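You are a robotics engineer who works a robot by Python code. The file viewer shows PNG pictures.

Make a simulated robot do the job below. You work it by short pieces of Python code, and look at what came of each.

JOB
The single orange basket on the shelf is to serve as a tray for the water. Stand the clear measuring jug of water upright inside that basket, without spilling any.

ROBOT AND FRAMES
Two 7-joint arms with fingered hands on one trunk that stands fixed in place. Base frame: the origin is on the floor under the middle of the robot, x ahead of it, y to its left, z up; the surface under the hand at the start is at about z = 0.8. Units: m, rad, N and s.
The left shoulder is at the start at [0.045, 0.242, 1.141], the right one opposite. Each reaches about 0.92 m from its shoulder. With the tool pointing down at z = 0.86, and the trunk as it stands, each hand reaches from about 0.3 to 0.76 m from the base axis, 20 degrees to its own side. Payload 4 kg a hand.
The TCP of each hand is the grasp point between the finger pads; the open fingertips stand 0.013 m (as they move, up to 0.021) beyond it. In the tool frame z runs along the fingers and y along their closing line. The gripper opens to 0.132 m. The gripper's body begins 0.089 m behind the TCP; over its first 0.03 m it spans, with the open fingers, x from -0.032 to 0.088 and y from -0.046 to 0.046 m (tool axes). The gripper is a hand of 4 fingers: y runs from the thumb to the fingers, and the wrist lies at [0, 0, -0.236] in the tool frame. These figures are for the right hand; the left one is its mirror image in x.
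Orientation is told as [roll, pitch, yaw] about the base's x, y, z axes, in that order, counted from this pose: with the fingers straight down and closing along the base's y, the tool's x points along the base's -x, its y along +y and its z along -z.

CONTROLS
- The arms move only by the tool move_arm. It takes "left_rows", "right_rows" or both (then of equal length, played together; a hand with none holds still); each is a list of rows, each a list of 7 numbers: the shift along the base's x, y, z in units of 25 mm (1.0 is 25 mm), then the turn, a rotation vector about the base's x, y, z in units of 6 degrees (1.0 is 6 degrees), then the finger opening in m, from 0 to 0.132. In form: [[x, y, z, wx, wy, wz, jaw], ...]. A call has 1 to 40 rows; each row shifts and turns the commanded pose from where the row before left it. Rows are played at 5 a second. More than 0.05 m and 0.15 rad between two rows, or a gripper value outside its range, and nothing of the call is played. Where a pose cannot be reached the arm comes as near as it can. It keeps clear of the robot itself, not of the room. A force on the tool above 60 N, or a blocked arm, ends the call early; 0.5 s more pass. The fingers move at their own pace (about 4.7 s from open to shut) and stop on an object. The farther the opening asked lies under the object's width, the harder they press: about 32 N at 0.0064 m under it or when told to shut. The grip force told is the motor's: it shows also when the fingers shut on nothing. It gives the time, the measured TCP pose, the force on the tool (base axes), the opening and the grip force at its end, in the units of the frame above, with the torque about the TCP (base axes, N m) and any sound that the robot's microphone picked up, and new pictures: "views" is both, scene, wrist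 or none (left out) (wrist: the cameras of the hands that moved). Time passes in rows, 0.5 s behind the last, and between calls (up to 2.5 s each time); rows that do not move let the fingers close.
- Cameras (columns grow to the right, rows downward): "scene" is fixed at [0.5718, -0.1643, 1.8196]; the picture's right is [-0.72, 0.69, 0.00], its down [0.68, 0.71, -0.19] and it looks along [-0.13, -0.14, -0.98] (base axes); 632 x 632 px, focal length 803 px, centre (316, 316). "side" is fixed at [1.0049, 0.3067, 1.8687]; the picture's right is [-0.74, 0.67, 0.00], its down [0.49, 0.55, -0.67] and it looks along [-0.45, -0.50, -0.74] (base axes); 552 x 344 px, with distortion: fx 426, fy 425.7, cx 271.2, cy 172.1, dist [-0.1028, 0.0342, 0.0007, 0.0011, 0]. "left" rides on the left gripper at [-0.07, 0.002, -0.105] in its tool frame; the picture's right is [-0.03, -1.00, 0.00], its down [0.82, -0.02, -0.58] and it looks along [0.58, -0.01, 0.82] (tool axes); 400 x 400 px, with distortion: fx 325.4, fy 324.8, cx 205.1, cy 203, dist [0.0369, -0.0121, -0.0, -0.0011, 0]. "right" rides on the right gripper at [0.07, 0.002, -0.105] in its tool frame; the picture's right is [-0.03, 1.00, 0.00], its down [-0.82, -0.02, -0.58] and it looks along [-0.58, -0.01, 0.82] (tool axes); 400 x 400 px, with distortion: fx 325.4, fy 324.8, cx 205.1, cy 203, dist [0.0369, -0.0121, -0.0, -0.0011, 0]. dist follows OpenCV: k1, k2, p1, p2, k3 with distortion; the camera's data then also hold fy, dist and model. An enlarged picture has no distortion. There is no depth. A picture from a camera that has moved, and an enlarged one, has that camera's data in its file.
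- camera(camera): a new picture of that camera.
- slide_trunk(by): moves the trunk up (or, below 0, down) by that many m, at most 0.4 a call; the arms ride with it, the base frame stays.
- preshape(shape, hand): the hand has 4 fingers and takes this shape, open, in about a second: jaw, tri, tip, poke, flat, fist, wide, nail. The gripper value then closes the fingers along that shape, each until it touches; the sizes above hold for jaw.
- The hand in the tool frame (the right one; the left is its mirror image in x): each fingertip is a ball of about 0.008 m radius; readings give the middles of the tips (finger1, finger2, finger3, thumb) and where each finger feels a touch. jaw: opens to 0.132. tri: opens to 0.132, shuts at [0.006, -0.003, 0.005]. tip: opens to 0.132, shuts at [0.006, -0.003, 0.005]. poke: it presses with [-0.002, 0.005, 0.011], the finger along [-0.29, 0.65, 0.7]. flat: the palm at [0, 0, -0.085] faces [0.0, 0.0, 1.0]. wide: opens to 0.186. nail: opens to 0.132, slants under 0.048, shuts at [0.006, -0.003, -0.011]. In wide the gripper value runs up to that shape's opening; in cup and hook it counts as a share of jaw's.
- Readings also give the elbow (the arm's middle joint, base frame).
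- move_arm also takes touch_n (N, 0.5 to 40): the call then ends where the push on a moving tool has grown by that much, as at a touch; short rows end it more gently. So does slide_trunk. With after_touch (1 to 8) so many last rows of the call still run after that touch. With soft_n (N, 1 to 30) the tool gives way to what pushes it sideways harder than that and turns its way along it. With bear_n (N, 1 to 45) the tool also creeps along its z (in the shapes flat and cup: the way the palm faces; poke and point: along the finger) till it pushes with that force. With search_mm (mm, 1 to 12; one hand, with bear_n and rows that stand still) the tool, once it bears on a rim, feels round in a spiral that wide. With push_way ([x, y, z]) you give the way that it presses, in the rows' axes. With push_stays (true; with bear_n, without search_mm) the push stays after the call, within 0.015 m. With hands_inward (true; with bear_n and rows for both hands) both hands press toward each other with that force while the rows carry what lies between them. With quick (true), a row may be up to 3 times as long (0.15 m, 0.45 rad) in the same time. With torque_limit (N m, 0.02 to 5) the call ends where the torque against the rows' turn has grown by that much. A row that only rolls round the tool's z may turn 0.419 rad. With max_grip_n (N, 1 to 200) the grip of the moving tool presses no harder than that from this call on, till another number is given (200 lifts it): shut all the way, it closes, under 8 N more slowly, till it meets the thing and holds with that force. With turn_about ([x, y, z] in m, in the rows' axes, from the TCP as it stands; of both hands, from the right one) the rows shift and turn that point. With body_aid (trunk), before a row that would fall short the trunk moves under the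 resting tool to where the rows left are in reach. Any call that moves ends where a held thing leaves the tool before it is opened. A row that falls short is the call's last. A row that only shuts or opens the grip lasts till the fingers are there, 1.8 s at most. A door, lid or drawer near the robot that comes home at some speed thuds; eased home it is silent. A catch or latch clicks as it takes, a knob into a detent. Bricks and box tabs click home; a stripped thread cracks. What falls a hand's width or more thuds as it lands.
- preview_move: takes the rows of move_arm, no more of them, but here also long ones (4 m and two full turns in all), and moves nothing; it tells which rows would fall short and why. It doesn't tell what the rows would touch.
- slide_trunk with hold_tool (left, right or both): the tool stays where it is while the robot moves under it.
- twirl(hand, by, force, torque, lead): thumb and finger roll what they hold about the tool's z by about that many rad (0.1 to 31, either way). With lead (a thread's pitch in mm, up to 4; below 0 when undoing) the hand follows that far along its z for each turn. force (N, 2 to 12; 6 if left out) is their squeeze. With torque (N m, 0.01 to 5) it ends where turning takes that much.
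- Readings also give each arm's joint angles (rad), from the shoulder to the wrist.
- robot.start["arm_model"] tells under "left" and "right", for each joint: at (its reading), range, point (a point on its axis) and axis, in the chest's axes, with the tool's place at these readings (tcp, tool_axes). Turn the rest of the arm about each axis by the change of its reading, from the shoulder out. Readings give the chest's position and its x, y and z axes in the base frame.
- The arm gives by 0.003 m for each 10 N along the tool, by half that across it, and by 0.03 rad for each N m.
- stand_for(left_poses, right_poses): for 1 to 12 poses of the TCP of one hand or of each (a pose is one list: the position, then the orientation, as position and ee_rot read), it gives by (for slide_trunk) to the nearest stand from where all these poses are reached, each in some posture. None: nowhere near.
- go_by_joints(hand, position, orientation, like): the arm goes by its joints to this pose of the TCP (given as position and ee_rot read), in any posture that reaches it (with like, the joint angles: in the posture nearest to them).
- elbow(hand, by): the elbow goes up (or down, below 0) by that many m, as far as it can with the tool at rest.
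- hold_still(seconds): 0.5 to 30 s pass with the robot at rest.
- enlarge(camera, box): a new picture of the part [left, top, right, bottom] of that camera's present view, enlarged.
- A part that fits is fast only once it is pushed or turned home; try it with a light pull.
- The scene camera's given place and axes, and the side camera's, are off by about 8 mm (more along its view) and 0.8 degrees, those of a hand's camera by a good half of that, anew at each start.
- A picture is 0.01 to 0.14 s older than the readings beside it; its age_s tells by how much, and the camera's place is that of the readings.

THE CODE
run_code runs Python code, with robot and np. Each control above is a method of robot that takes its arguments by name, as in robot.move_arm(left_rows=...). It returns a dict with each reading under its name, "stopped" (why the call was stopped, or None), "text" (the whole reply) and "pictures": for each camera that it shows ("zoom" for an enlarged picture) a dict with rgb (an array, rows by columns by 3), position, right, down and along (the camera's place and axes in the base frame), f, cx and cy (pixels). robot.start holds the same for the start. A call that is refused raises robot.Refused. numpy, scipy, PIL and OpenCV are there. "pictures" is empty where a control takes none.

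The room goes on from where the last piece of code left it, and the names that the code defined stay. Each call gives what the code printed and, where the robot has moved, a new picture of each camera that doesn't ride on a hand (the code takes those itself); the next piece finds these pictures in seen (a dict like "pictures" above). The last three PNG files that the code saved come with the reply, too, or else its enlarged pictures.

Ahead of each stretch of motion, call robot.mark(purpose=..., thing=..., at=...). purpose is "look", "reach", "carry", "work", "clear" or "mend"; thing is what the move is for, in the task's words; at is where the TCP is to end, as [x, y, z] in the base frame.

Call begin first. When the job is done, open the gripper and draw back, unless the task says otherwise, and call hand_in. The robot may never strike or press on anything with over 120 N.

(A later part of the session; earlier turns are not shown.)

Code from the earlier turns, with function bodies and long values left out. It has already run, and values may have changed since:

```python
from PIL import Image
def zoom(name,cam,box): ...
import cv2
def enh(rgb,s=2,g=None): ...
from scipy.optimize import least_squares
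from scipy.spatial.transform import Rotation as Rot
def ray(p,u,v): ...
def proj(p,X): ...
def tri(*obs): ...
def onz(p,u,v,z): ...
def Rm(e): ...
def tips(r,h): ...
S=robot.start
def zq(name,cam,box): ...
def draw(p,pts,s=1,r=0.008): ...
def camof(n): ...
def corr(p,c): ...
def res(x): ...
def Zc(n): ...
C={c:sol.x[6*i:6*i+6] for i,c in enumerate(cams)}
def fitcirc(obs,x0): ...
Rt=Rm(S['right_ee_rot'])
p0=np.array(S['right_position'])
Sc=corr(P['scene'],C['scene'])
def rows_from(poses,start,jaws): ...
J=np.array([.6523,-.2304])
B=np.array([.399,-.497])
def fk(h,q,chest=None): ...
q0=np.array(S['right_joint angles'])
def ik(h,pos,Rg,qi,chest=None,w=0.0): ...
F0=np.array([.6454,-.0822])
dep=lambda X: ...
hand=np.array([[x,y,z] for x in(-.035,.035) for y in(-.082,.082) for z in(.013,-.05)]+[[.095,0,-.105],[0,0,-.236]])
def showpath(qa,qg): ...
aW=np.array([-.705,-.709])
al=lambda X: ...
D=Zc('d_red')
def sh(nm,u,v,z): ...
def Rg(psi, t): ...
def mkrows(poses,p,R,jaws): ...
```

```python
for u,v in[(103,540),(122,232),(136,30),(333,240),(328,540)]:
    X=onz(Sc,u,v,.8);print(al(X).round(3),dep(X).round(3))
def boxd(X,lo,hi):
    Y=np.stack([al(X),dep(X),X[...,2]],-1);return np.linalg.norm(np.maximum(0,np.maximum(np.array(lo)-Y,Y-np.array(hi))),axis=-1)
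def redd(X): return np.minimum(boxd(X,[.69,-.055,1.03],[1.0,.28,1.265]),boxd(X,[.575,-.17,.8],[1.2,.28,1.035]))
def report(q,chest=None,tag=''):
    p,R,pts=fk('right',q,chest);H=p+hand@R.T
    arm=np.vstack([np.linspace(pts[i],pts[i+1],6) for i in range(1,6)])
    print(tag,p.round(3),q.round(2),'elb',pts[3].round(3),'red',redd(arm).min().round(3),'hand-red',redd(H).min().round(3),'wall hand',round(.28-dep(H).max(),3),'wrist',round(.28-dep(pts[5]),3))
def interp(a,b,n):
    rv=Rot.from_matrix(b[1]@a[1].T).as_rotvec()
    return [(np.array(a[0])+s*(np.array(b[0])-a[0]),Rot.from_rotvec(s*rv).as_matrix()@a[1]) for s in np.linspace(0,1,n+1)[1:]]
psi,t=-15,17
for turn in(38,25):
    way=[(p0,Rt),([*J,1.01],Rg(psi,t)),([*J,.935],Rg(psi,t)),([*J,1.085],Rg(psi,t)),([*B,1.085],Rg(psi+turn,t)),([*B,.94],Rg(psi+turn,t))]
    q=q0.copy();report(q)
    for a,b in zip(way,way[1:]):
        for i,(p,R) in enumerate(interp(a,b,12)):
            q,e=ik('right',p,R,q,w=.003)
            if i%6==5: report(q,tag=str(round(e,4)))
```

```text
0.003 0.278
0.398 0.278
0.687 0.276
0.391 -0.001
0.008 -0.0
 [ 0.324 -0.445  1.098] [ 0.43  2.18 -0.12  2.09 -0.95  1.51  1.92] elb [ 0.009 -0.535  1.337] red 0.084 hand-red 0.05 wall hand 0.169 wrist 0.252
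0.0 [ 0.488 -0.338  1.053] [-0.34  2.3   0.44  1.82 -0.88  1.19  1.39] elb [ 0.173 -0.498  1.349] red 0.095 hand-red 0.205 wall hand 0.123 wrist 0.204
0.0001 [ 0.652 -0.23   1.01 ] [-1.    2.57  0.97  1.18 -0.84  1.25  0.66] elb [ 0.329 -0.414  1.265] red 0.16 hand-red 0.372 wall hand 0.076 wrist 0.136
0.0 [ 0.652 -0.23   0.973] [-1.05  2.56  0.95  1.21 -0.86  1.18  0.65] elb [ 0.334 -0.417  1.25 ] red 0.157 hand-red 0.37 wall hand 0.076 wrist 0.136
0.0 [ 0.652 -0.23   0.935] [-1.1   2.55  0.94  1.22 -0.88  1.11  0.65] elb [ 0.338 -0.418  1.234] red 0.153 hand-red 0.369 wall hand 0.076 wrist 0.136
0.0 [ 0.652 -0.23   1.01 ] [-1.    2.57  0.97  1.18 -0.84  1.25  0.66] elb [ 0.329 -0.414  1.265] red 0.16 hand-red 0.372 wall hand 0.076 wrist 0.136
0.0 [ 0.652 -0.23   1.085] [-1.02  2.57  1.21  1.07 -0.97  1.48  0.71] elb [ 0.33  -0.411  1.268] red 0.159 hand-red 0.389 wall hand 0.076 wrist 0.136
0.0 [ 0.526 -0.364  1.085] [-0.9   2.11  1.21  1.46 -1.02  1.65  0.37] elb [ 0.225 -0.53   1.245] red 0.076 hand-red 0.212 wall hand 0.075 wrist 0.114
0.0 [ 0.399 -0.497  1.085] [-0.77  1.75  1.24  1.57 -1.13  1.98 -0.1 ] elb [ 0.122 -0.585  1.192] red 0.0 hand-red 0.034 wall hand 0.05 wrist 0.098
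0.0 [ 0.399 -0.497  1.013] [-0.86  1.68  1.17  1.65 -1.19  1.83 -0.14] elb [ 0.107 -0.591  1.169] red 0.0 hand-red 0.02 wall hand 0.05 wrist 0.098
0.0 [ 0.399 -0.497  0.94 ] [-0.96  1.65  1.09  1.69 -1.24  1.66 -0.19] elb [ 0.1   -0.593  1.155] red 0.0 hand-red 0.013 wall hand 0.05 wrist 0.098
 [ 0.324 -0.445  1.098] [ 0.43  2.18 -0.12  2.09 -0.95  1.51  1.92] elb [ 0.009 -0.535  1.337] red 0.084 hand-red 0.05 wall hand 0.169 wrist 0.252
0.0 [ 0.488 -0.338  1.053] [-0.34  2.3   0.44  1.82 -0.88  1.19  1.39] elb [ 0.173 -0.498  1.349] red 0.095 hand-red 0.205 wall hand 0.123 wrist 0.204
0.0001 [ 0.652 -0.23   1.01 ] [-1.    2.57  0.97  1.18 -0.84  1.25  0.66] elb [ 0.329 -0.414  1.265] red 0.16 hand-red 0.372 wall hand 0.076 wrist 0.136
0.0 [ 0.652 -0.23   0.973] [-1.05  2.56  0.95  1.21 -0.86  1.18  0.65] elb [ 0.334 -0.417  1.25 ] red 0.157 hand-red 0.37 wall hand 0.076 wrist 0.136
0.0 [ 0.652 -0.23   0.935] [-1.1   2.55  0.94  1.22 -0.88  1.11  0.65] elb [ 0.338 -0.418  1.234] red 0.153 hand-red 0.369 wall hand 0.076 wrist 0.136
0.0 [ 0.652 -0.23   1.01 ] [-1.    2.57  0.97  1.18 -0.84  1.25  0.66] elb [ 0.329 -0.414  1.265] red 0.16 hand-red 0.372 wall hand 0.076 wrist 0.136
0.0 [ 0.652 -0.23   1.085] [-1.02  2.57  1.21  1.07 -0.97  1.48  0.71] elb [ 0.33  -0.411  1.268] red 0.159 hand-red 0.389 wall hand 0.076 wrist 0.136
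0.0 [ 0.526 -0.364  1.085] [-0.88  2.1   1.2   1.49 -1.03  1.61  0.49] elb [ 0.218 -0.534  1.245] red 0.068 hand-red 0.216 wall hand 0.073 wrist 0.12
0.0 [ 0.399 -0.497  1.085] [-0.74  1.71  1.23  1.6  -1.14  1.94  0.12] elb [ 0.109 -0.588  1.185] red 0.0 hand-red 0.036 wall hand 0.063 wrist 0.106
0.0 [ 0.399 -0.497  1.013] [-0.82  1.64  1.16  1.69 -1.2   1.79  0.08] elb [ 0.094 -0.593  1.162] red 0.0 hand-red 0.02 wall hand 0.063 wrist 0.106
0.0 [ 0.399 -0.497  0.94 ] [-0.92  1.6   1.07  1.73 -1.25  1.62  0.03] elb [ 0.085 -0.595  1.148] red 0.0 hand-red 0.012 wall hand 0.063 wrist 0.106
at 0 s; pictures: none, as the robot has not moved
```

```python
def ease(s): return s*s*(3-2*s)
def bez(pts,s):
    pts=[np.array(a,float) for a in pts]
    while len(pts)>1: pts=[(1-s)*a+s*b for a,b in zip(pts,pts[1:])]
    return pts[0]
def curve(pts,Ra,Rb,n):
    rv=Rot.from_matrix(Rb@Ra.T).as_rotvec()
    return [(bez(pts,ease(s)),Rot.from_rotvec(ease(s)*rv).as_matrix()@Ra) for s in np.linspace(0,1,n+1)[1:]]
def sim(poses,q,every=3,chest=None):
    for i,(p,R) in enumerate(poses):
        q,e=ik('right',p,R,q,chest=chest,w=.003)
        if i%every==every-1: report(q,chest,tag=str(round(e,4)))
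    return q
RG=Rg(psi,t)
app=curve([p0,[.40,-.29,1.09],[.62,-.25,1.05],[*J,1.0]],Rt,RG,18)
q=sim(app,q0,2)
print(robot.preview_move(right_rows=mkrows(app+[([*J,.933],RG),([*J,1.09],RG)],p0,Rt,[.132]*20))['text'])
print('carry')
for mid in(.5,.6):
    M=np.r_[J+(B-J)*mid,1.085];RM=Rg(psi+35*mid,t)
    best=None
    for j1 in np.arange(-1.1,.3,.1):
        qq,e=ik('right',M,RM,np.array([j1,2.56,.2,1.5,-.5,1.3,.2]),w=.003)
        if e<1e-3 and(best is None or fk('right',qq)[2][3,2]>fk('right',best)[2][3,2]):best=qq
    report(best)
    sim(interp((M,RM),([*B,1.085],Rg(psi+35,t)),8)+interp(([*B,1.085],Rg(psi+35,t)),([*B,.94],Rg(psi+35,t)),8),best,4)
```

```text
0.0 [ 0.333 -0.431  1.096] [ 0.38  2.17 -0.06  2.1  -0.94  1.48  1.92] elb [ 0.02  -0.535  1.34 ] red 0.085 hand-red 0.054 wall hand 0.172 wrist 0.256
0.0 [ 0.359 -0.393  1.093] [ 0.21  2.2   0.1   2.1  -0.91  1.41  1.88] elb [ 0.052 -0.527  1.352] red 0.093 hand-red 0.088 wall hand 0.177 wrist 0.264
0.0 [ 0.407 -0.347  1.085] [-0.03  2.27  0.29  2.04 -0.87  1.29  1.77] elb [ 0.104 -0.507  1.369] red 0.098 hand-red 0.157 wall hand 0.174 wrist 0.262
0.0 [ 0.47  -0.305  1.073] [-0.29  2.36  0.45  1.89 -0.84  1.19  1.58] elb [ 0.168 -0.481  1.372] red 0.117 hand-red 0.229 wall hand 0.159 wrist 0.243
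0.0 [ 0.538 -0.273  1.056] [-0.52  2.45  0.59  1.69 -0.8   1.14  1.32] elb [ 0.23  -0.454  1.356] red 0.149 hand-red 0.274 wall hand 0.137 wrist 0.211
0.0 [ 0.595 -0.251  1.036] [-0.72  2.52  0.7   1.47 -0.77  1.15  1.05] elb [ 0.279 -0.431  1.328] red 0.171 hand-red 0.317 wall hand 0.106 wrist 0.178
0.0 [ 0.632 -0.239  1.018] [-0.87  2.57  0.79  1.3  -0.77  1.17  0.83] elb [ 0.31  -0.416  1.299] red 0.167 hand-red 0.349 wall hand 0.085 wrist 0.153
0.0 [ 0.648 -0.232  1.005] [-0.98  2.57  0.92  1.21 -0.82  1.21  0.7 ] elb [ 0.326 -0.414  1.271] red 0.161 hand-red 0.366 wall hand 0.077 wrist 0.14
0.0 [ 0.652 -0.23   1.   ] [-1.01  2.57  0.95  1.19 -0.84  1.23  0.65] elb [ 0.33  -0.414  1.263] red 0.159 hand-red 0.371 wall hand 0.076 wrist 0.136
every row is in reach
right fingertips at the last pose, as now bent (base frame): [[0.577, -0.225, 1.081], [0.586, -0.192, 1.092], [0.729, -0.231, 1.092], [0.72, -0.264, 1.081]]
carry
 [ 0.526 -0.364  1.085] [-0.41  2.48  0.24  1.46 -0.42  1.29  0.  ] elb [ 0.208 -0.454  1.374] red 0.147 hand-red 0.212 wall hand 0.076 wrist 0.116
0.0 [ 0.462 -0.43   1.085] [-0.23  2.32  0.13  1.55 -0.54  1.4  -0.18] elb [ 0.152 -0.498  1.361] red 0.097 hand-red 0.118 wall hand 0.063 wrist 0.107
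0.0 [ 0.399 -0.497  1.085] [-0.01  2.19 -0.03  1.58 -0.68  1.54 -0.39] elb [ 0.097 -0.532  1.339] red 0.07 hand-red 0.034 wall hand 0.052 wrist 0.1
0.0 [ 0.399 -0.497  1.013] [-0.06  2.11 -0.08  1.66 -0.75  1.39 -0.38] elb [ 0.104 -0.546  1.313] red 0.042 hand-red 0.02 wall hand 0.052 wrist 0.1
0.0 [ 0.399 -0.497  0.94 ] [-0.18  2.05 -0.1   1.7  -0.82  1.25 -0.38] elb [ 0.117 -0.558  1.286] red 0.01 hand-red 0.013 wall hand 0.052 wrist 0.1
 [ 0.5   -0.39   1.085] [-0.34  2.41  0.2   1.5  -0.47  1.33 -0.07] elb [ 0.185 -0.473  1.37 ] red 0.125 hand-red 0.174 wall hand 0.071 wrist 0.112
0.0 [ 0.45  -0.444  1.085] [-0.19  2.29  0.1   1.56 -0.57  1.43 -0.22] elb [ 0.141 -0.506  1.357] red 0.089 hand-red 0.099 wall hand 0.061 wrist 0.105
0.0 [ 0.399 -0.497  1.085] [-0.01  2.18 -0.03  1.58 -0.68  1.54 -0.39] elb [ 0.097 -0.532  1.338] red 0.069 hand-red 0.034 wall hand 0.052 wrist 0.1
0.0 [ 0.399 -0.497  1.013] [-0.06  2.11 -0.08  1.66 -0.76  1.4  -0.38] elb [ 0.104 -0.547  1.312] red 0.042 hand-red 0.02 wall hand 0.052 wrist 0.1
0.0 [ 0.399 -0.497  0.94 ] [-0.18  2.05 -0.09  1.7  -0.83  1.25 -0.38] elb [ 0.117 -0.558  1.285] red 0.009 hand-red 0.013 wall hand 0.052 wrist 0.1
at 0 s; pictures: scene, side
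```

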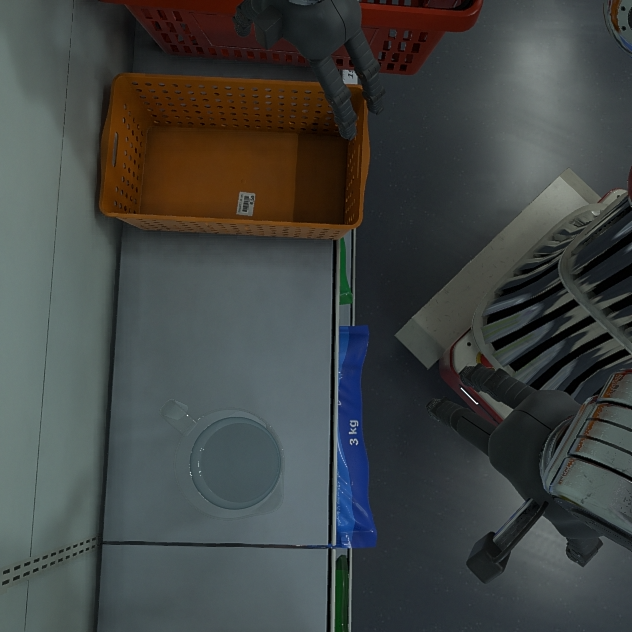

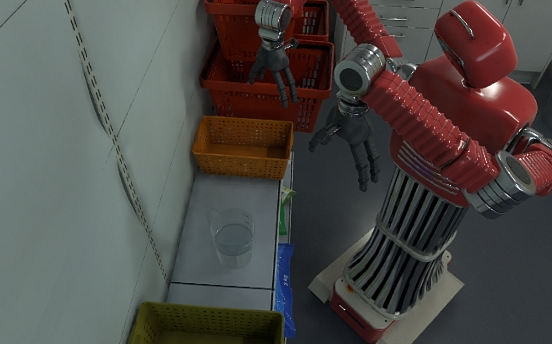

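```python
cp0,ca0=np.array(S['chest position']),np.array(S['chest axes']).T
def chestat(by,k=1.):
    th=max(.0971-by*k,0);return cp0+[.264*(np.sin(th)-.0971),0,by],Rot.from_rotvec([0,th,0]).as_matrix()
qL,_=ik('right',np.array([*J,1.085]),RG,q,w=.003)
for mid in(.3,.5):
 M=np.r_[J+(B-J)*mid,1.085];RM=Rg(psi+35*mid,t);RP=Rg(psi+35,t)
 qm=sim(interp(([*J,1.085],RG),(M,RM),8),qL,8)
 for by in(.2,.3,.37):
  for up in(0,1):
    qq=qm.copy()
    for b in np.linspace(0,by,10): qq,e=ik('right',M,RM,qq,chest=chestat(b),w=.003)
    ch=chestat(by)
    if up:
        for i in range(30):
            q2,e2=ik('right',M,RM,qq+np.array([.02,.02,-.05,0,0,0,0]),chest=ch,w=.003)
            if fk('right',q2,ch)[2][3,2]>fk('right',qq,ch)[2][3,2] and e2<1e-3:qq=q2
    print('mid',mid,'by',by,'up',up);report(qq,ch)
    sim(interp((M,RM),([*B,1.085],RP),8)+interp(([*B,1.085],RP),([*B,.94],RP),8),qq,8,ch)
```

```text
0.0 [ 0.576 -0.31   1.085] [-0.94  2.28  1.21  1.35 -0.99  1.55  0.54] elb [ 0.267 -0.492  1.259] red 0.133 hand-red 0.288 wall hand 0.074 wrist 0.123
mid 0.3 by 0.2 up 0
 [ 0.576 -0.31   1.085] [-1.15  2.4   0.74  1.35 -0.81  1.03  0.31] elb [ 0.279 -0.466  1.433] red 0.21 hand-red 0.288 wall hand 0.075 wrist 0.123
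0.0 [ 0.399 -0.497  1.085] [-0.82  1.79  0.59  1.61 -1.13  1.39 -0.25] elb [ 0.104 -0.584  1.386] red 0.102 hand-red 0.034 wall hand 0.052 wrist 0.1
0.0 [ 0.399 -0.497  0.94 ] [-1.15  2.    0.4   1.48 -0.89  0.93 -0.47] elb [ 0.174 -0.559  1.38 ] red 0.084 hand-red 0.013 wall hand 0.052 wrist 0.1
mid 0.3 by 0.2 up 1
 [ 0.576 -0.31   1.085] [-1.02  2.56  0.4   1.35 -0.44  0.91  0.11] elb [ 0.292 -0.425  1.477] red 0.248 hand-red 0.288 wall hand 0.075 wrist 0.123
0.0 [ 0.399 -0.497  1.085] [-0.56  2.07  0.04  1.61 -0.79  1.13 -0.44] elb [ 0.136 -0.552  1.47 ] red 0.158 hand-red 0.034 wall hand 0.052 wrist 0.1
0.0 [ 0.399 -0.497  0.94 ] [-1.09  2.09  0.24  1.48 -0.73  0.86 -0.56] elb [ 0.193 -0.546  1.399] red 0.106 hand-red 0.013 wall hand 0.052 wrist 0.1
mid 0.3 by 0.3 up 0
 [ 0.563 -0.313  1.097] [-1.15  2.57  0.36  1.39 -0.42  0.69  0.05] elb [ 0.307 -0.426  1.539] red 0.306 hand-red 0.28 wall hand 0.083 wrist 0.137
0.0 [ 0.399 -0.497  1.085] [-0.89  2.16  0.04  1.54 -0.61  0.87 -0.61] elb [ 0.192 -0.536  1.542] red 0.188 hand-red 0.034 wall hand 0.052 wrist 0.1
0.0554 [ 0.375 -0.493  0.984] [-1.15  2.24 -0.    1.56 -0.39  0.53 -0.81] elb [ 0.231 -0.521  1.502] red 0.142 hand-red 0.0 wall hand 0.078 wrist 0.137
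mid 0.3 by 0.3 up 1
 [ 0.563 -0.313  1.097] [-1.15  2.57  0.36  1.39 -0.42  0.69  0.05] elb [ 0.307 -0.426  1.539] red 0.306 hand-red 0.28 wall hand 0.083 wrist 0.137
0.0 [ 0.399 -0.497  1.085] [-0.89  2.16  0.04  1.54 -0.61  0.87 -0.61] elb [ 0.192 -0.536  1.542] red 0.188 hand-red 0.034 wall hand 0.052 wrist 0.1
0.0554 [ 0.375 -0.493  0.984] [-1.15  2.24 -0.    1.56 -0.39  0.53 -0.81] elb [ 0.231 -0.521  1.502] red 0.142 hand-red 0.0 wall hand 0.078 wrist 0.137
mid 0.3 by 0.37 up 0
 [ 0.538 -0.319  1.131] [-1.15  2.57  0.26  1.52 -0.36  0.49 -0.02] elb [ 0.306 -0.428  1.607] red 0.361 hand-red 0.267 wall hand 0.098 wrist 0.161
0.0 [ 0.399 -0.497  1.085] [-1.14  2.32 -0.02  1.44 -0.24  0.72 -0.9 ] elb [ 0.249 -0.503  1.583] red 0.197 hand-red 0.034 wall hand 0.052 wrist 0.1
0.1134 [ 0.354 -0.494  1.036] [-1.15  2.16  0.    1.63 -0.53  0.4  -0.73] elb [ 0.211 -0.536  1.564] red 0.147 hand-red 0.0 wall hand 0.097 wrist 0.163
mid 0.3 by 0.37 up 1
 [ 0.538 -0.319  1.131] [-1.15  2.57  0.26  1.52 -0.36  0.49 -0.02] elb [ 0.306 -0.428  1.607] red 0.361 hand-red 0.267 wall hand 0.098 wrist 0.161
0.0 [ 0.399 -0.497  1.085] [-1.14  2.32 -0.02  1.44 -0.24  0.72 -0.9 ] elb [ 0.249 -0.503  1.583] red 0.197 hand-red 0.034 wall hand 0.052 wrist 0.1
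0.1134 [ 0.354 -0.494  1.036] [-1.15  2.16  0.    1.63 -0.53  0.4  -0.73] elb [ 0.211 -0.536  1.564] red 0.147 hand-red 0.0 wall hand 0.097 wrist 0.163
0.0 [ 0.526 -0.364  1.085] [-0.89  2.11  1.21  1.46 -1.02  1.64  0.39] elb [ 0.223 -0.531  1.245] red 0.074 hand-red 0.212 wall hand 0.076 wrist 0.116
mid 0.5 by 0.2 up 0
 [ 0.526 -0.364  1.085] [-1.15  2.18  0.84  1.48 -0.98  1.15  0.22] elb [ 0.229 -0.519  1.413] red 0.164 hand-red 0.212 wall hand 0.076 wrist 0.116
0.0 [ 0.399 -0.497  1.085] [-0.97  1.75  0.78  1.61 -1.18  1.43 -0.23] elb [ 0.101 -0.586  1.372] red 0.091 hand-red 0.034 wall hand 0.052 wrist 0.1
0.0 [ 0.399 -0.497  0.94 ] [-1.15  2.    0.4   1.48 -0.89  0.93 -0.47] elb [ 0.174 -0.559  1.38 ] red 0.084 hand-red 0.013 wall hand 0.052 wrist 0.1
mid 0.5 by 0.2 up 1
 [ 0.526 -0.364  1.085] [-0.88  2.53  0.17  1.48 -0.31  0.89 -0.18] elb [ 0.264 -0.442  1.504] red 0.249 hand-red 0.212 wall hand 0.076 wrist 0.116
0.0 [ 0.399 -0.497  1.085] [-0.57  2.23 -0.12  1.61 -0.56  1.02 -0.59] elb [ 0.16  -0.524  1.504] red 0.179 hand-red 0.034 wall hand 0.052 wrist 0.1
0.0 [ 0.399 -0.497  0.94 ] [-1.06  2.18  0.09  1.48 -0.54  0.8  -0.68] elb [ 0.213 -0.53   1.416] red 0.115 hand-red 0.013 wall hand 0.052 wrist 0.1
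mid 0.5 by 0.3 up 0
 [ 0.526 -0.364  1.085] [-1.15  2.45  0.35  1.4  -0.48  0.78 -0.13] elb [ 0.285 -0.461  1.529] red 0.287 hand-red 0.212 wall hand 0.076 wrist 0.116
0.0 [ 0.399 -0.497  1.085] [-0.9   2.09  0.12  1.54 -0.73  0.92 -0.54] elb [ 0.179 -0.547  1.53 ] red 0.182 hand-red 0.034 wall hand 0.052 wrist 0.1
0.0554 [ 0.375 -0.493  0.984] [-1.15  2.24 -0.    1.56 -0.39  0.53 -0.81] elb [ 0.231 -0.521  1.502] red 0.142 hand-red 0.0 wall hand 0.078 wrist 0.137
mid 0.5 by 0.3 up 1
 [ 0.526 -0.364  1.085] [-1.11  2.57  0.17  1.4  -0.2   0.73 -0.31] elb [ 0.301 -0.431  1.547] red 0.308 hand-red 0.212 wall hand 0.076 wrist 0.116
0.0 [ 0.399 -0.497  1.085] [-0.89  2.25 -0.06  1.54 -0.45  0.82 -0.72] elb [ 0.21  -0.519  1.557] red 0.194 hand-red 0.034 wall hand 0.052 wrist 0.1
0.0554 [ 0.375 -0.493  0.984] [-1.15  2.24 -0.    1.56 -0.39  0.53 -0.81] elb [ 0.231 -0.521  1.502] red 0.142 hand-red 0.0 wall hand 0.078 wrist 0.137
mid 0.5 by 0.37 up 0
 [ 0.505 -0.364  1.113] [-1.15  2.57  0.12  1.5  -0.14  0.55 -0.38] elb [ 0.304 -0.432  1.605] red 0.338 hand-red 0.204 wall hand 0.091 wrist 0.141
0.0 [ 0.399 -0.497  1.085] [-1.14  2.31 -0.02  1.44 -0.24  0.72 -0.89] elb [ 0.249 -0.504  1.583] red 0.197 hand-red 0.034 wall hand 0.052 wrist 0.1
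0.1134 [ 0.354 -0.494  1.036] [-1.15  2.16 -0.    1.63 -0.53  0.4  -0.73] elb [ 0.212 -0.536  1.564] red 0.147 hand-red 0.0 wall hand 0.097 wrist 0.163
mid 0.5 by 0.37 up 1
 [ 0.505 -0.364  1.113] [-1.15  2.57  0.12  1.5  -0.14  0.55 -0.38] elb [ 0.304 -0.432  1.605] red 0.338 hand-red 0.204 wall hand 0.091 wrist 0.141
0.0 [ 0.399 -0.497  1.085] [-1.14  2.31 -0.02  1.44 -0.24  0.72 -0.89] elb [ 0.249 -0.504  1.583] red 0.197 hand-red 0.034 wall hand 0.052 wrist 0.1
0.1134 [ 0.354 -0.494  1.036] [-1.15  2.16 -0.    1.63 -0.53  0.4  -0.73] elb [ 0.212 -0.536  1.564] red 0.147 hand-red 0.0 wall hand 0.097 wrist 0.163
at 0 s; pictures: none, as the robot has not moved
```

```python
robot.mark(purpose='reach',thing='clear measuring jug of water',at=[float(J[0]),float(J[1]),.934])
r=robot.move_arm(right_rows=mkrows(app,p0,Rt,[.132]*len(app)),views='wrist')
print(r['text'])
cmdp,cmdR=app[-1]
def rcam(p,r):
    # carry the start correction of the hand camera along with the tool
    dR=Rm(r['right_ee_rot'])@Rt.T;c=C['right']
    return corr(p,np.r_[dR@c[:3],dR@c[3:]])
def circ(c,z,rad,n=72): a=np.linspace(0,2*np.pi,n,endpoint=False);return np.c_[c[0]+rad*np.cos(a),c[1]+rad*np.sin(a),np.full(n,z)]
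def over(p,ptsl,s=2):
    im=enh(p['rgb'],s).copy()
    for pts in ptsl:
        for u in proj(p,pts): cv2.circle(im,tuple(int(round((a+.5)*s-.5)) for a in u),1,(255,0,0),-1)
    return im
W=rcam(r['pictures']['right'],r)
Image.fromarray(over(W,[circ(J,.948,.0596),circ(J,.882,.0527)],3)).save('a.png')
```

```text
t: 4.6
left_position: [0.4682, -0.0566, 1.1986]
left_ee_rot: [0.001, 0.001, -0.001]
left_contact_force: [-0.6, -0.5, -0.7]
left_wrist_torque: [0.03, 0.0, 0.01]
left_opening: 0.1318
left_grip_force: 0.1
left_shape: jaw
left_fingertips: [[-0.0177, 0.074, 0.0051], [0.0182, 0.0731, 0.0046], [0.0184, -0.0739, 0.0055], [-0.018, -0.0742, 0.0055]]
left_joint angles: [2.073, 0.016, -1.241, 1.201, -1.279, 2.011, -0.251]
left_elbow: [0.368, 0.218, 1.2919]
right_position: [0.6526, -0.2298, 1.0012]
right_ee_rot: [0.0, -0.302, 1.304]
right_contact_force: [0.2, 0.1, 0.3]
right_wrist_torque: [-0.01, -0.01, 0.02]
right_opening: 0.132
right_grip_force: 0.0
right_shape: jaw
right_fingertips: [[0.0184, 0.0736, 0.0054], [-0.0181, 0.0731, 0.0046], [-0.0184, -0.0737, 0.005], [0.0174, -0.0741, 0.0052]]
right_joint angles: [-1.011, 2.555, 0.969, 1.197, -0.853, 1.229, 0.667]
right_elbow: [0.3284, -0.4145, 1.2625]
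right joints allow a turn about the tool's z of: [2.269, -3.665]
trunk travel left (down, up): [-0.368, 0.387]
chest position: [0.0259, -0.0001, 1.1403]
chest axes: [[0.9953, 0.0001, -0.0973], [-0.0001, 1.0, 0.0001], [0.0973, -0.0001, 0.9953]]
at 5 s; pictures: scene, side, a.png
```

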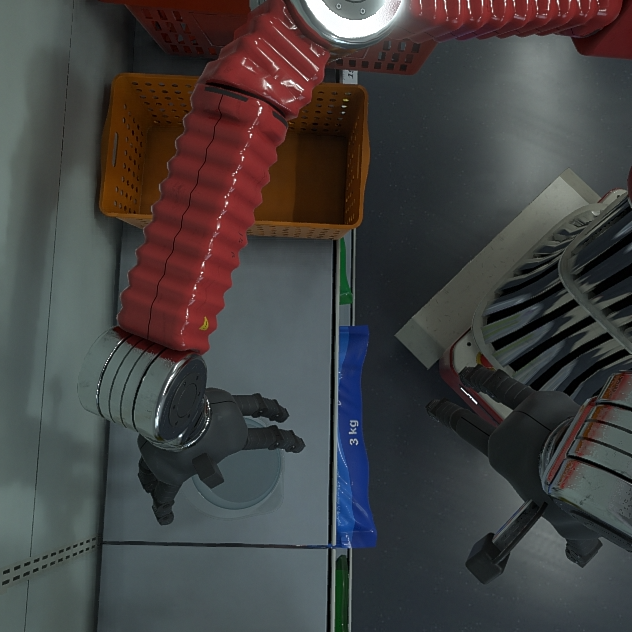

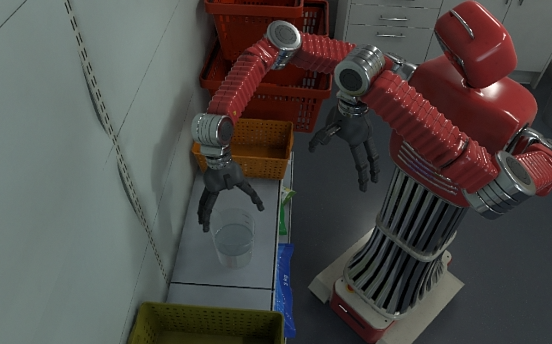

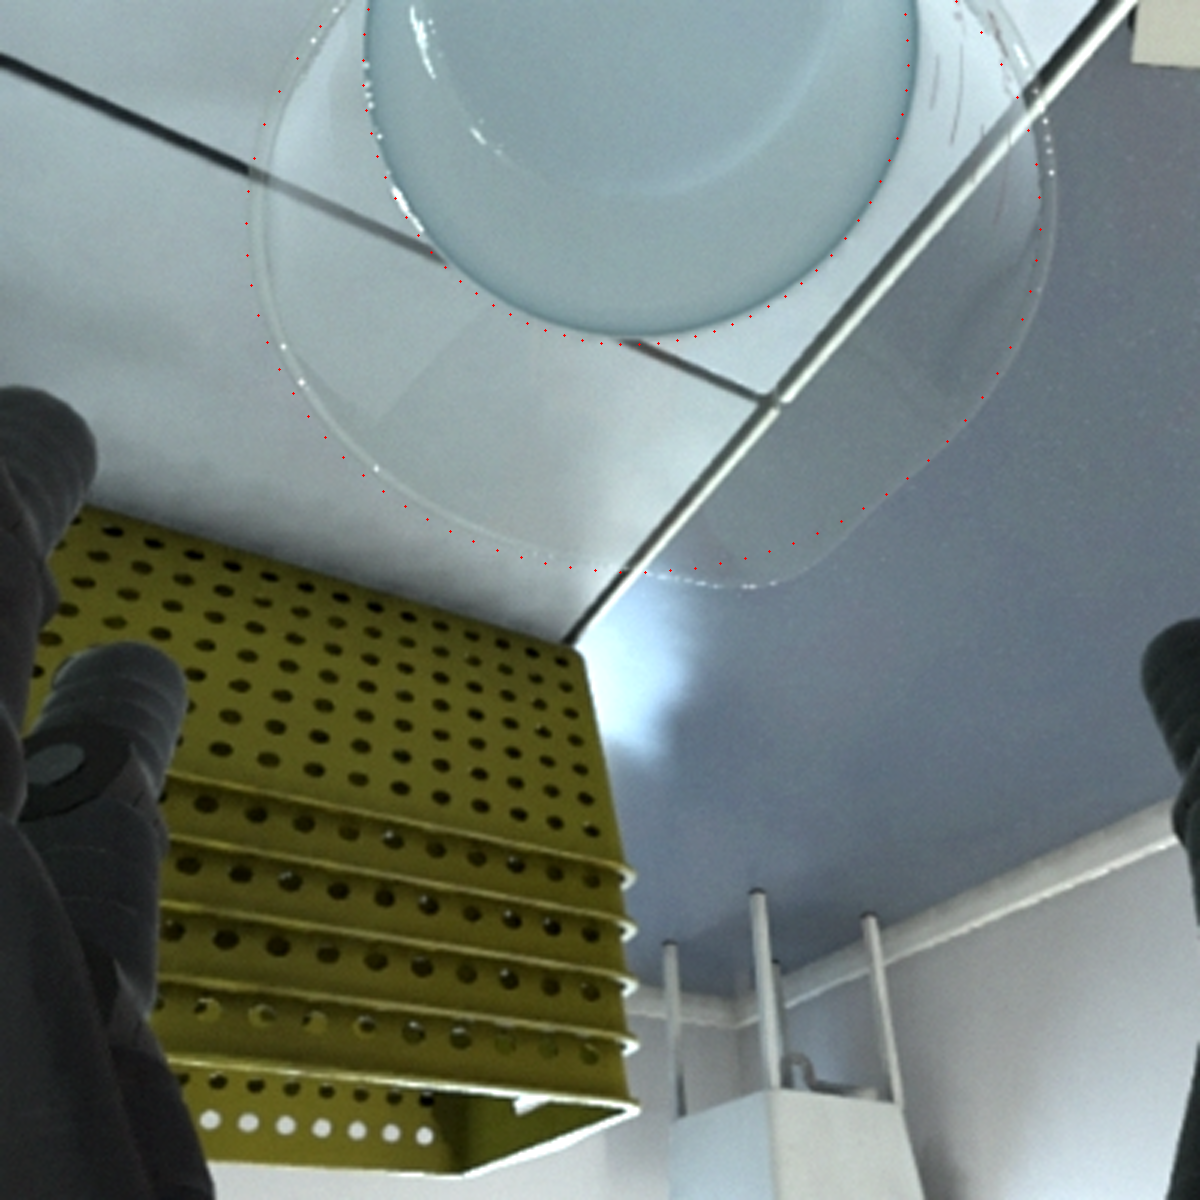

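```python
T=tips(r,'right');Rn=Rm(r['right_ee_rot'])
print('tips px*3',proj(W,T)*3+1)
for rad in(.008,.009):
    print(rad,proj(W,T[2]+Rn[:,1]*rad*1.1)*3+1,proj(W,T[1]-Rn[:,1]*rad*1.1)*3+1,proj(W,T[3]+Rn[:,1]*rad*1.15)*3+1,'seen 187, 1141, 97')
rp=[(250,220),(262,120),(325,10),(277,350),(372,473),(1057,200),(1040,290),(1045,100),(995,10),(1000,375)]
for z in(.946,.948,.95):
    pts=np.array([onz(W,(u-1)/3,(v-1)/3,z)[:2] for u,v in rp])
    s=least_squares(lambda x:np.linalg.norm(pts-x[:2],axis=1)-x[2],[*J,.06]);print(z,s.x,s.fun.round(4))
a=draw(corr(zq('d_h','side',[180,170,290,275]),C['side']),T,2); b=draw(corr(zq('s_h','scene',[125,370,320,540]),C['scene']),T,1)
Image.fromarray(a).save('a.png');Image.fromarray(b).save('b.png')
```

```text
tips px*3 [[1273.1744  429.7559]
 [1176.7098  675.7207]
 [ 129.0072  694.8763]
 [  31.4268  467.4934]]
0.008 [[191.2492 693.582 ]] [[1111.5369  676.7782]] [[108.0973 466.0902]] seen 187, 1141, 97
0.009 [[199.019  693.4212]] [[1103.4247  676.9105]] [[117.6648 465.9132]] seen 187, 1141, 97
0.946 [ 0.6509 -0.2306  0.0607] [-0.0002  0.0002 -0.0003  0.0001  0.0002  0.0002 -0.0002  0.0005 -0.0001 -0.0004]
0.948 [ 0.6505 -0.232   0.0598] [-0.0002  0.0002 -0.0003  0.0001  0.0002  0.0002 -0.0002  0.0005 -0.0001 -0.0004]
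0.95 [ 0.6502 -0.2334  0.0589] [-0.0002  0.0002 -0.0003  0.0001  0.0002  0.0002 -0.0002  0.0005 -0.0001 -0.0004]
at 5 s; pictures: a.png, b.png
```

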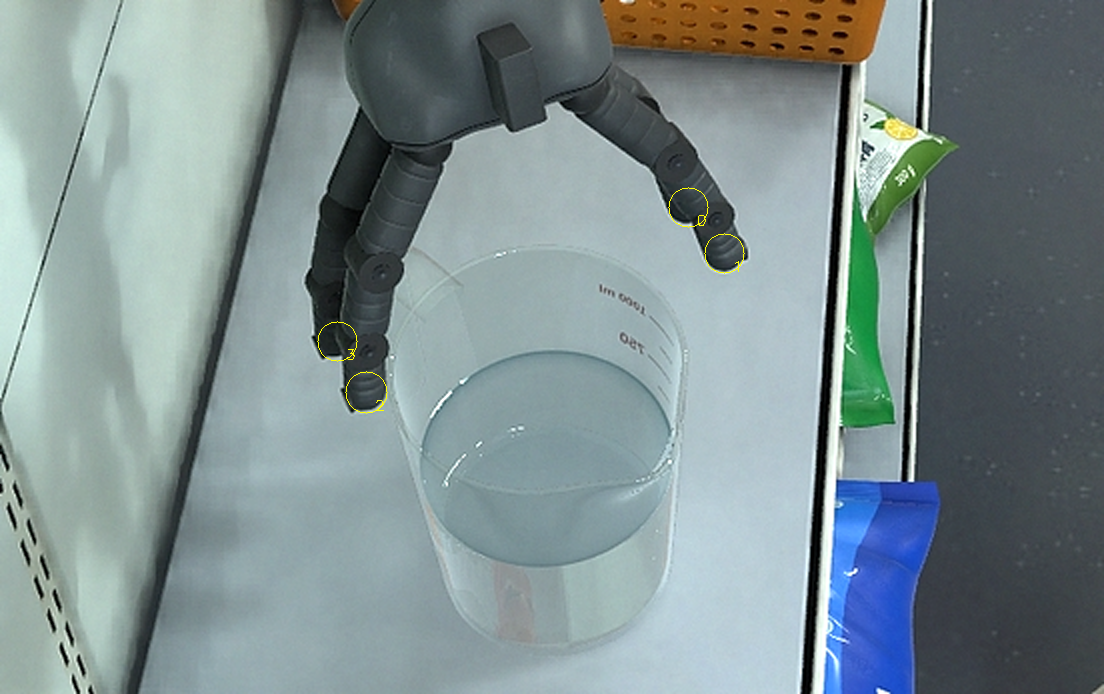

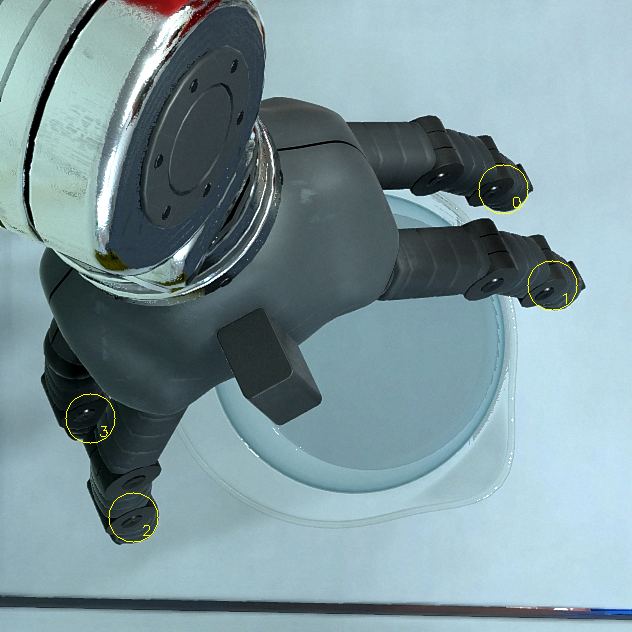

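```python
def brief(r):
    print('\n'.join(l for l in r['text'].split('\n') if not l.startswith('left')))
G=np.array([.652,-.2302,.931])
dn=curve([cmdp,G],cmdR,cmdR,8)
r=robot.move_arm(right_rows=mkrows(dn,cmdp,cmdR,[.132]*8),touch_n=4,views='wrist');brief(r)
cmdp=G
Image.fromarray(enh(r['pictures']['right']['rgb'],2)).save('a.png')
Image.fromarray(enh(zq('d_h','side',[180,175,290,275])['rgb'],2)).save('b.png')
```

```text
t: 8.0
right_position: [0.6524, -0.2297, 0.9314]
right_ee_rot: [-0.001, -0.3, 1.304]
right_contact_force: [-0.6, 0.1, -0.6]
right_wrist_torque: [-0.01, 0.03, -0.03]
right_opening: 0.132
right_grip_force: 0.1
right_shape: jaw
right_fingertips: [[0.0184, 0.0736, 0.0054], [-0.0181, 0.0731, 0.0046], [-0.0184, -0.0737, 0.005], [0.0174, -0.0741, 0.0052]]
right_joint angles: [-1.096, 2.553, 0.922, 1.234, -0.871, 1.098, 0.653]
right_elbow: [0.3372, -0.4158, 1.2361]
right joints allow a turn about the tool's z of: [2.269, -3.665]
trunk travel left (down, up): [-0.368, 0.387]
chest position: [0.026, 0.0, 1.1402]
chest axes: [[0.9952, 0.0, -0.0974], [0.0, 1.0, 0.0], [0.0974, 0.0, 0.9952]]
at 8 s; pictures: scene, side, a.png, b.png
```

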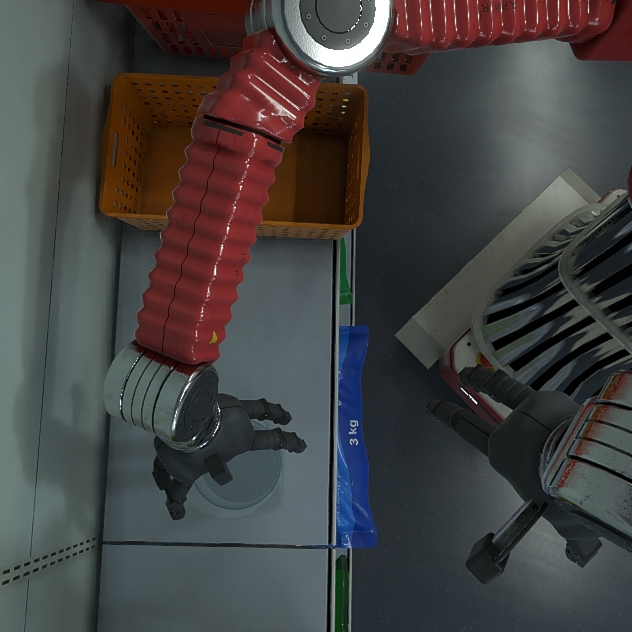

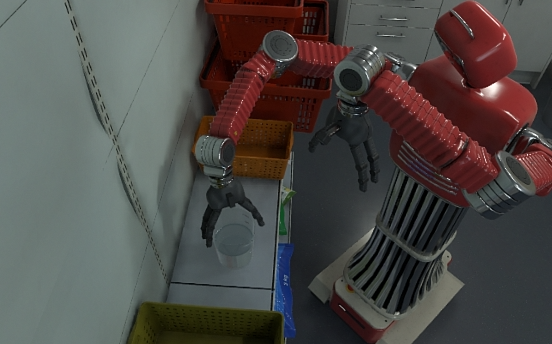

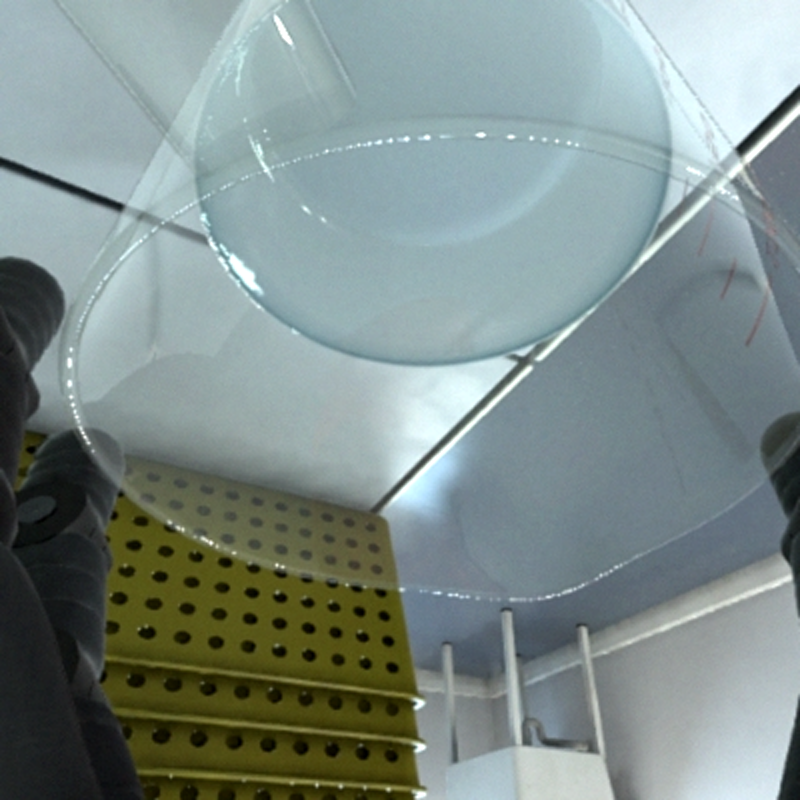

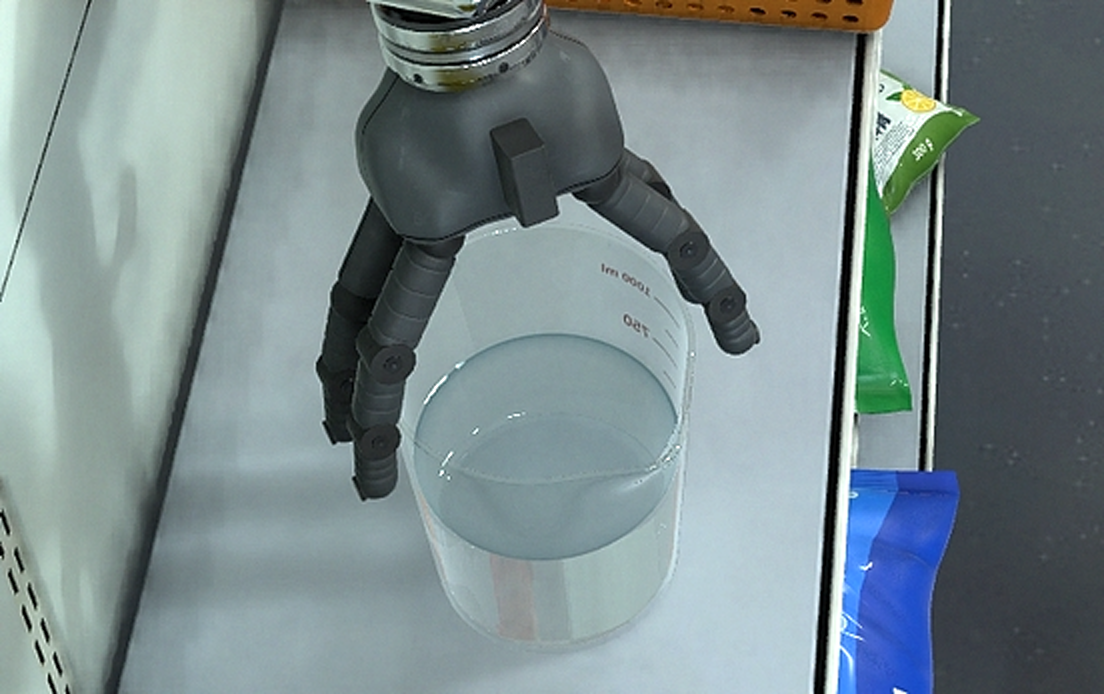

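```python
r=robot.move_arm(right_rows=[[0,0,0,0,0,0,.095]]*2,views='wrist');brief(r)
WG=r['pictures']['right'];rG=r
Image.fromarray(enh(r['pictures']['right']['rgb'],2)).save('a.png')
Image.fromarray(enh(zq('d_h','side',[180,175,290,275])['rgb'],2)).save('b.png')
```

```text
t: 9.4
right_position: [0.6526, -0.2298, 0.9311]
right_ee_rot: [-0.001, -0.299, 1.306]
right_contact_force: [1.3, 0.3, 0.2]
right_mean force: [0.03, 0.26, -0.08]
right_wrist_torque: [-0.1, -0.02, 0.02]
right_opening: 0.1065
right_grip_force: 31.9
right_shape: jaw
right_fingertips: [[0.0179, 0.0606, 0.0057], [-0.0176, 0.0587, 0.0057], [-0.0178, -0.0598, 0.0058], [0.0194, -0.0599, 0.0058]]
right_touch: [[0.0177, 0.0548, 0.0059], [-0.0176, 0.055, 0.0047], [-0.0179, -0.0562, 0.0052], [0.0178, -0.0555, -0.0179]]
right_joint angles: [-1.096, 2.553, 0.922, 1.234, -0.871, 1.098, 0.653]
right_elbow: [0.3372, -0.4158, 1.2361]
right joints allow a turn about the tool's z of: [2.269, -3.665]
trunk travel left (down, up): [-0.368, 0.387]
chest position: [0.0255, -0.0004, 1.1404]
chest axes: [[0.9952, 0.0, -0.0976], [0.0, 1.0, 0.0], [0.0976, 0.0, 0.9952]]
at 9 s; pictures: scene, side, a.png, b.png
```

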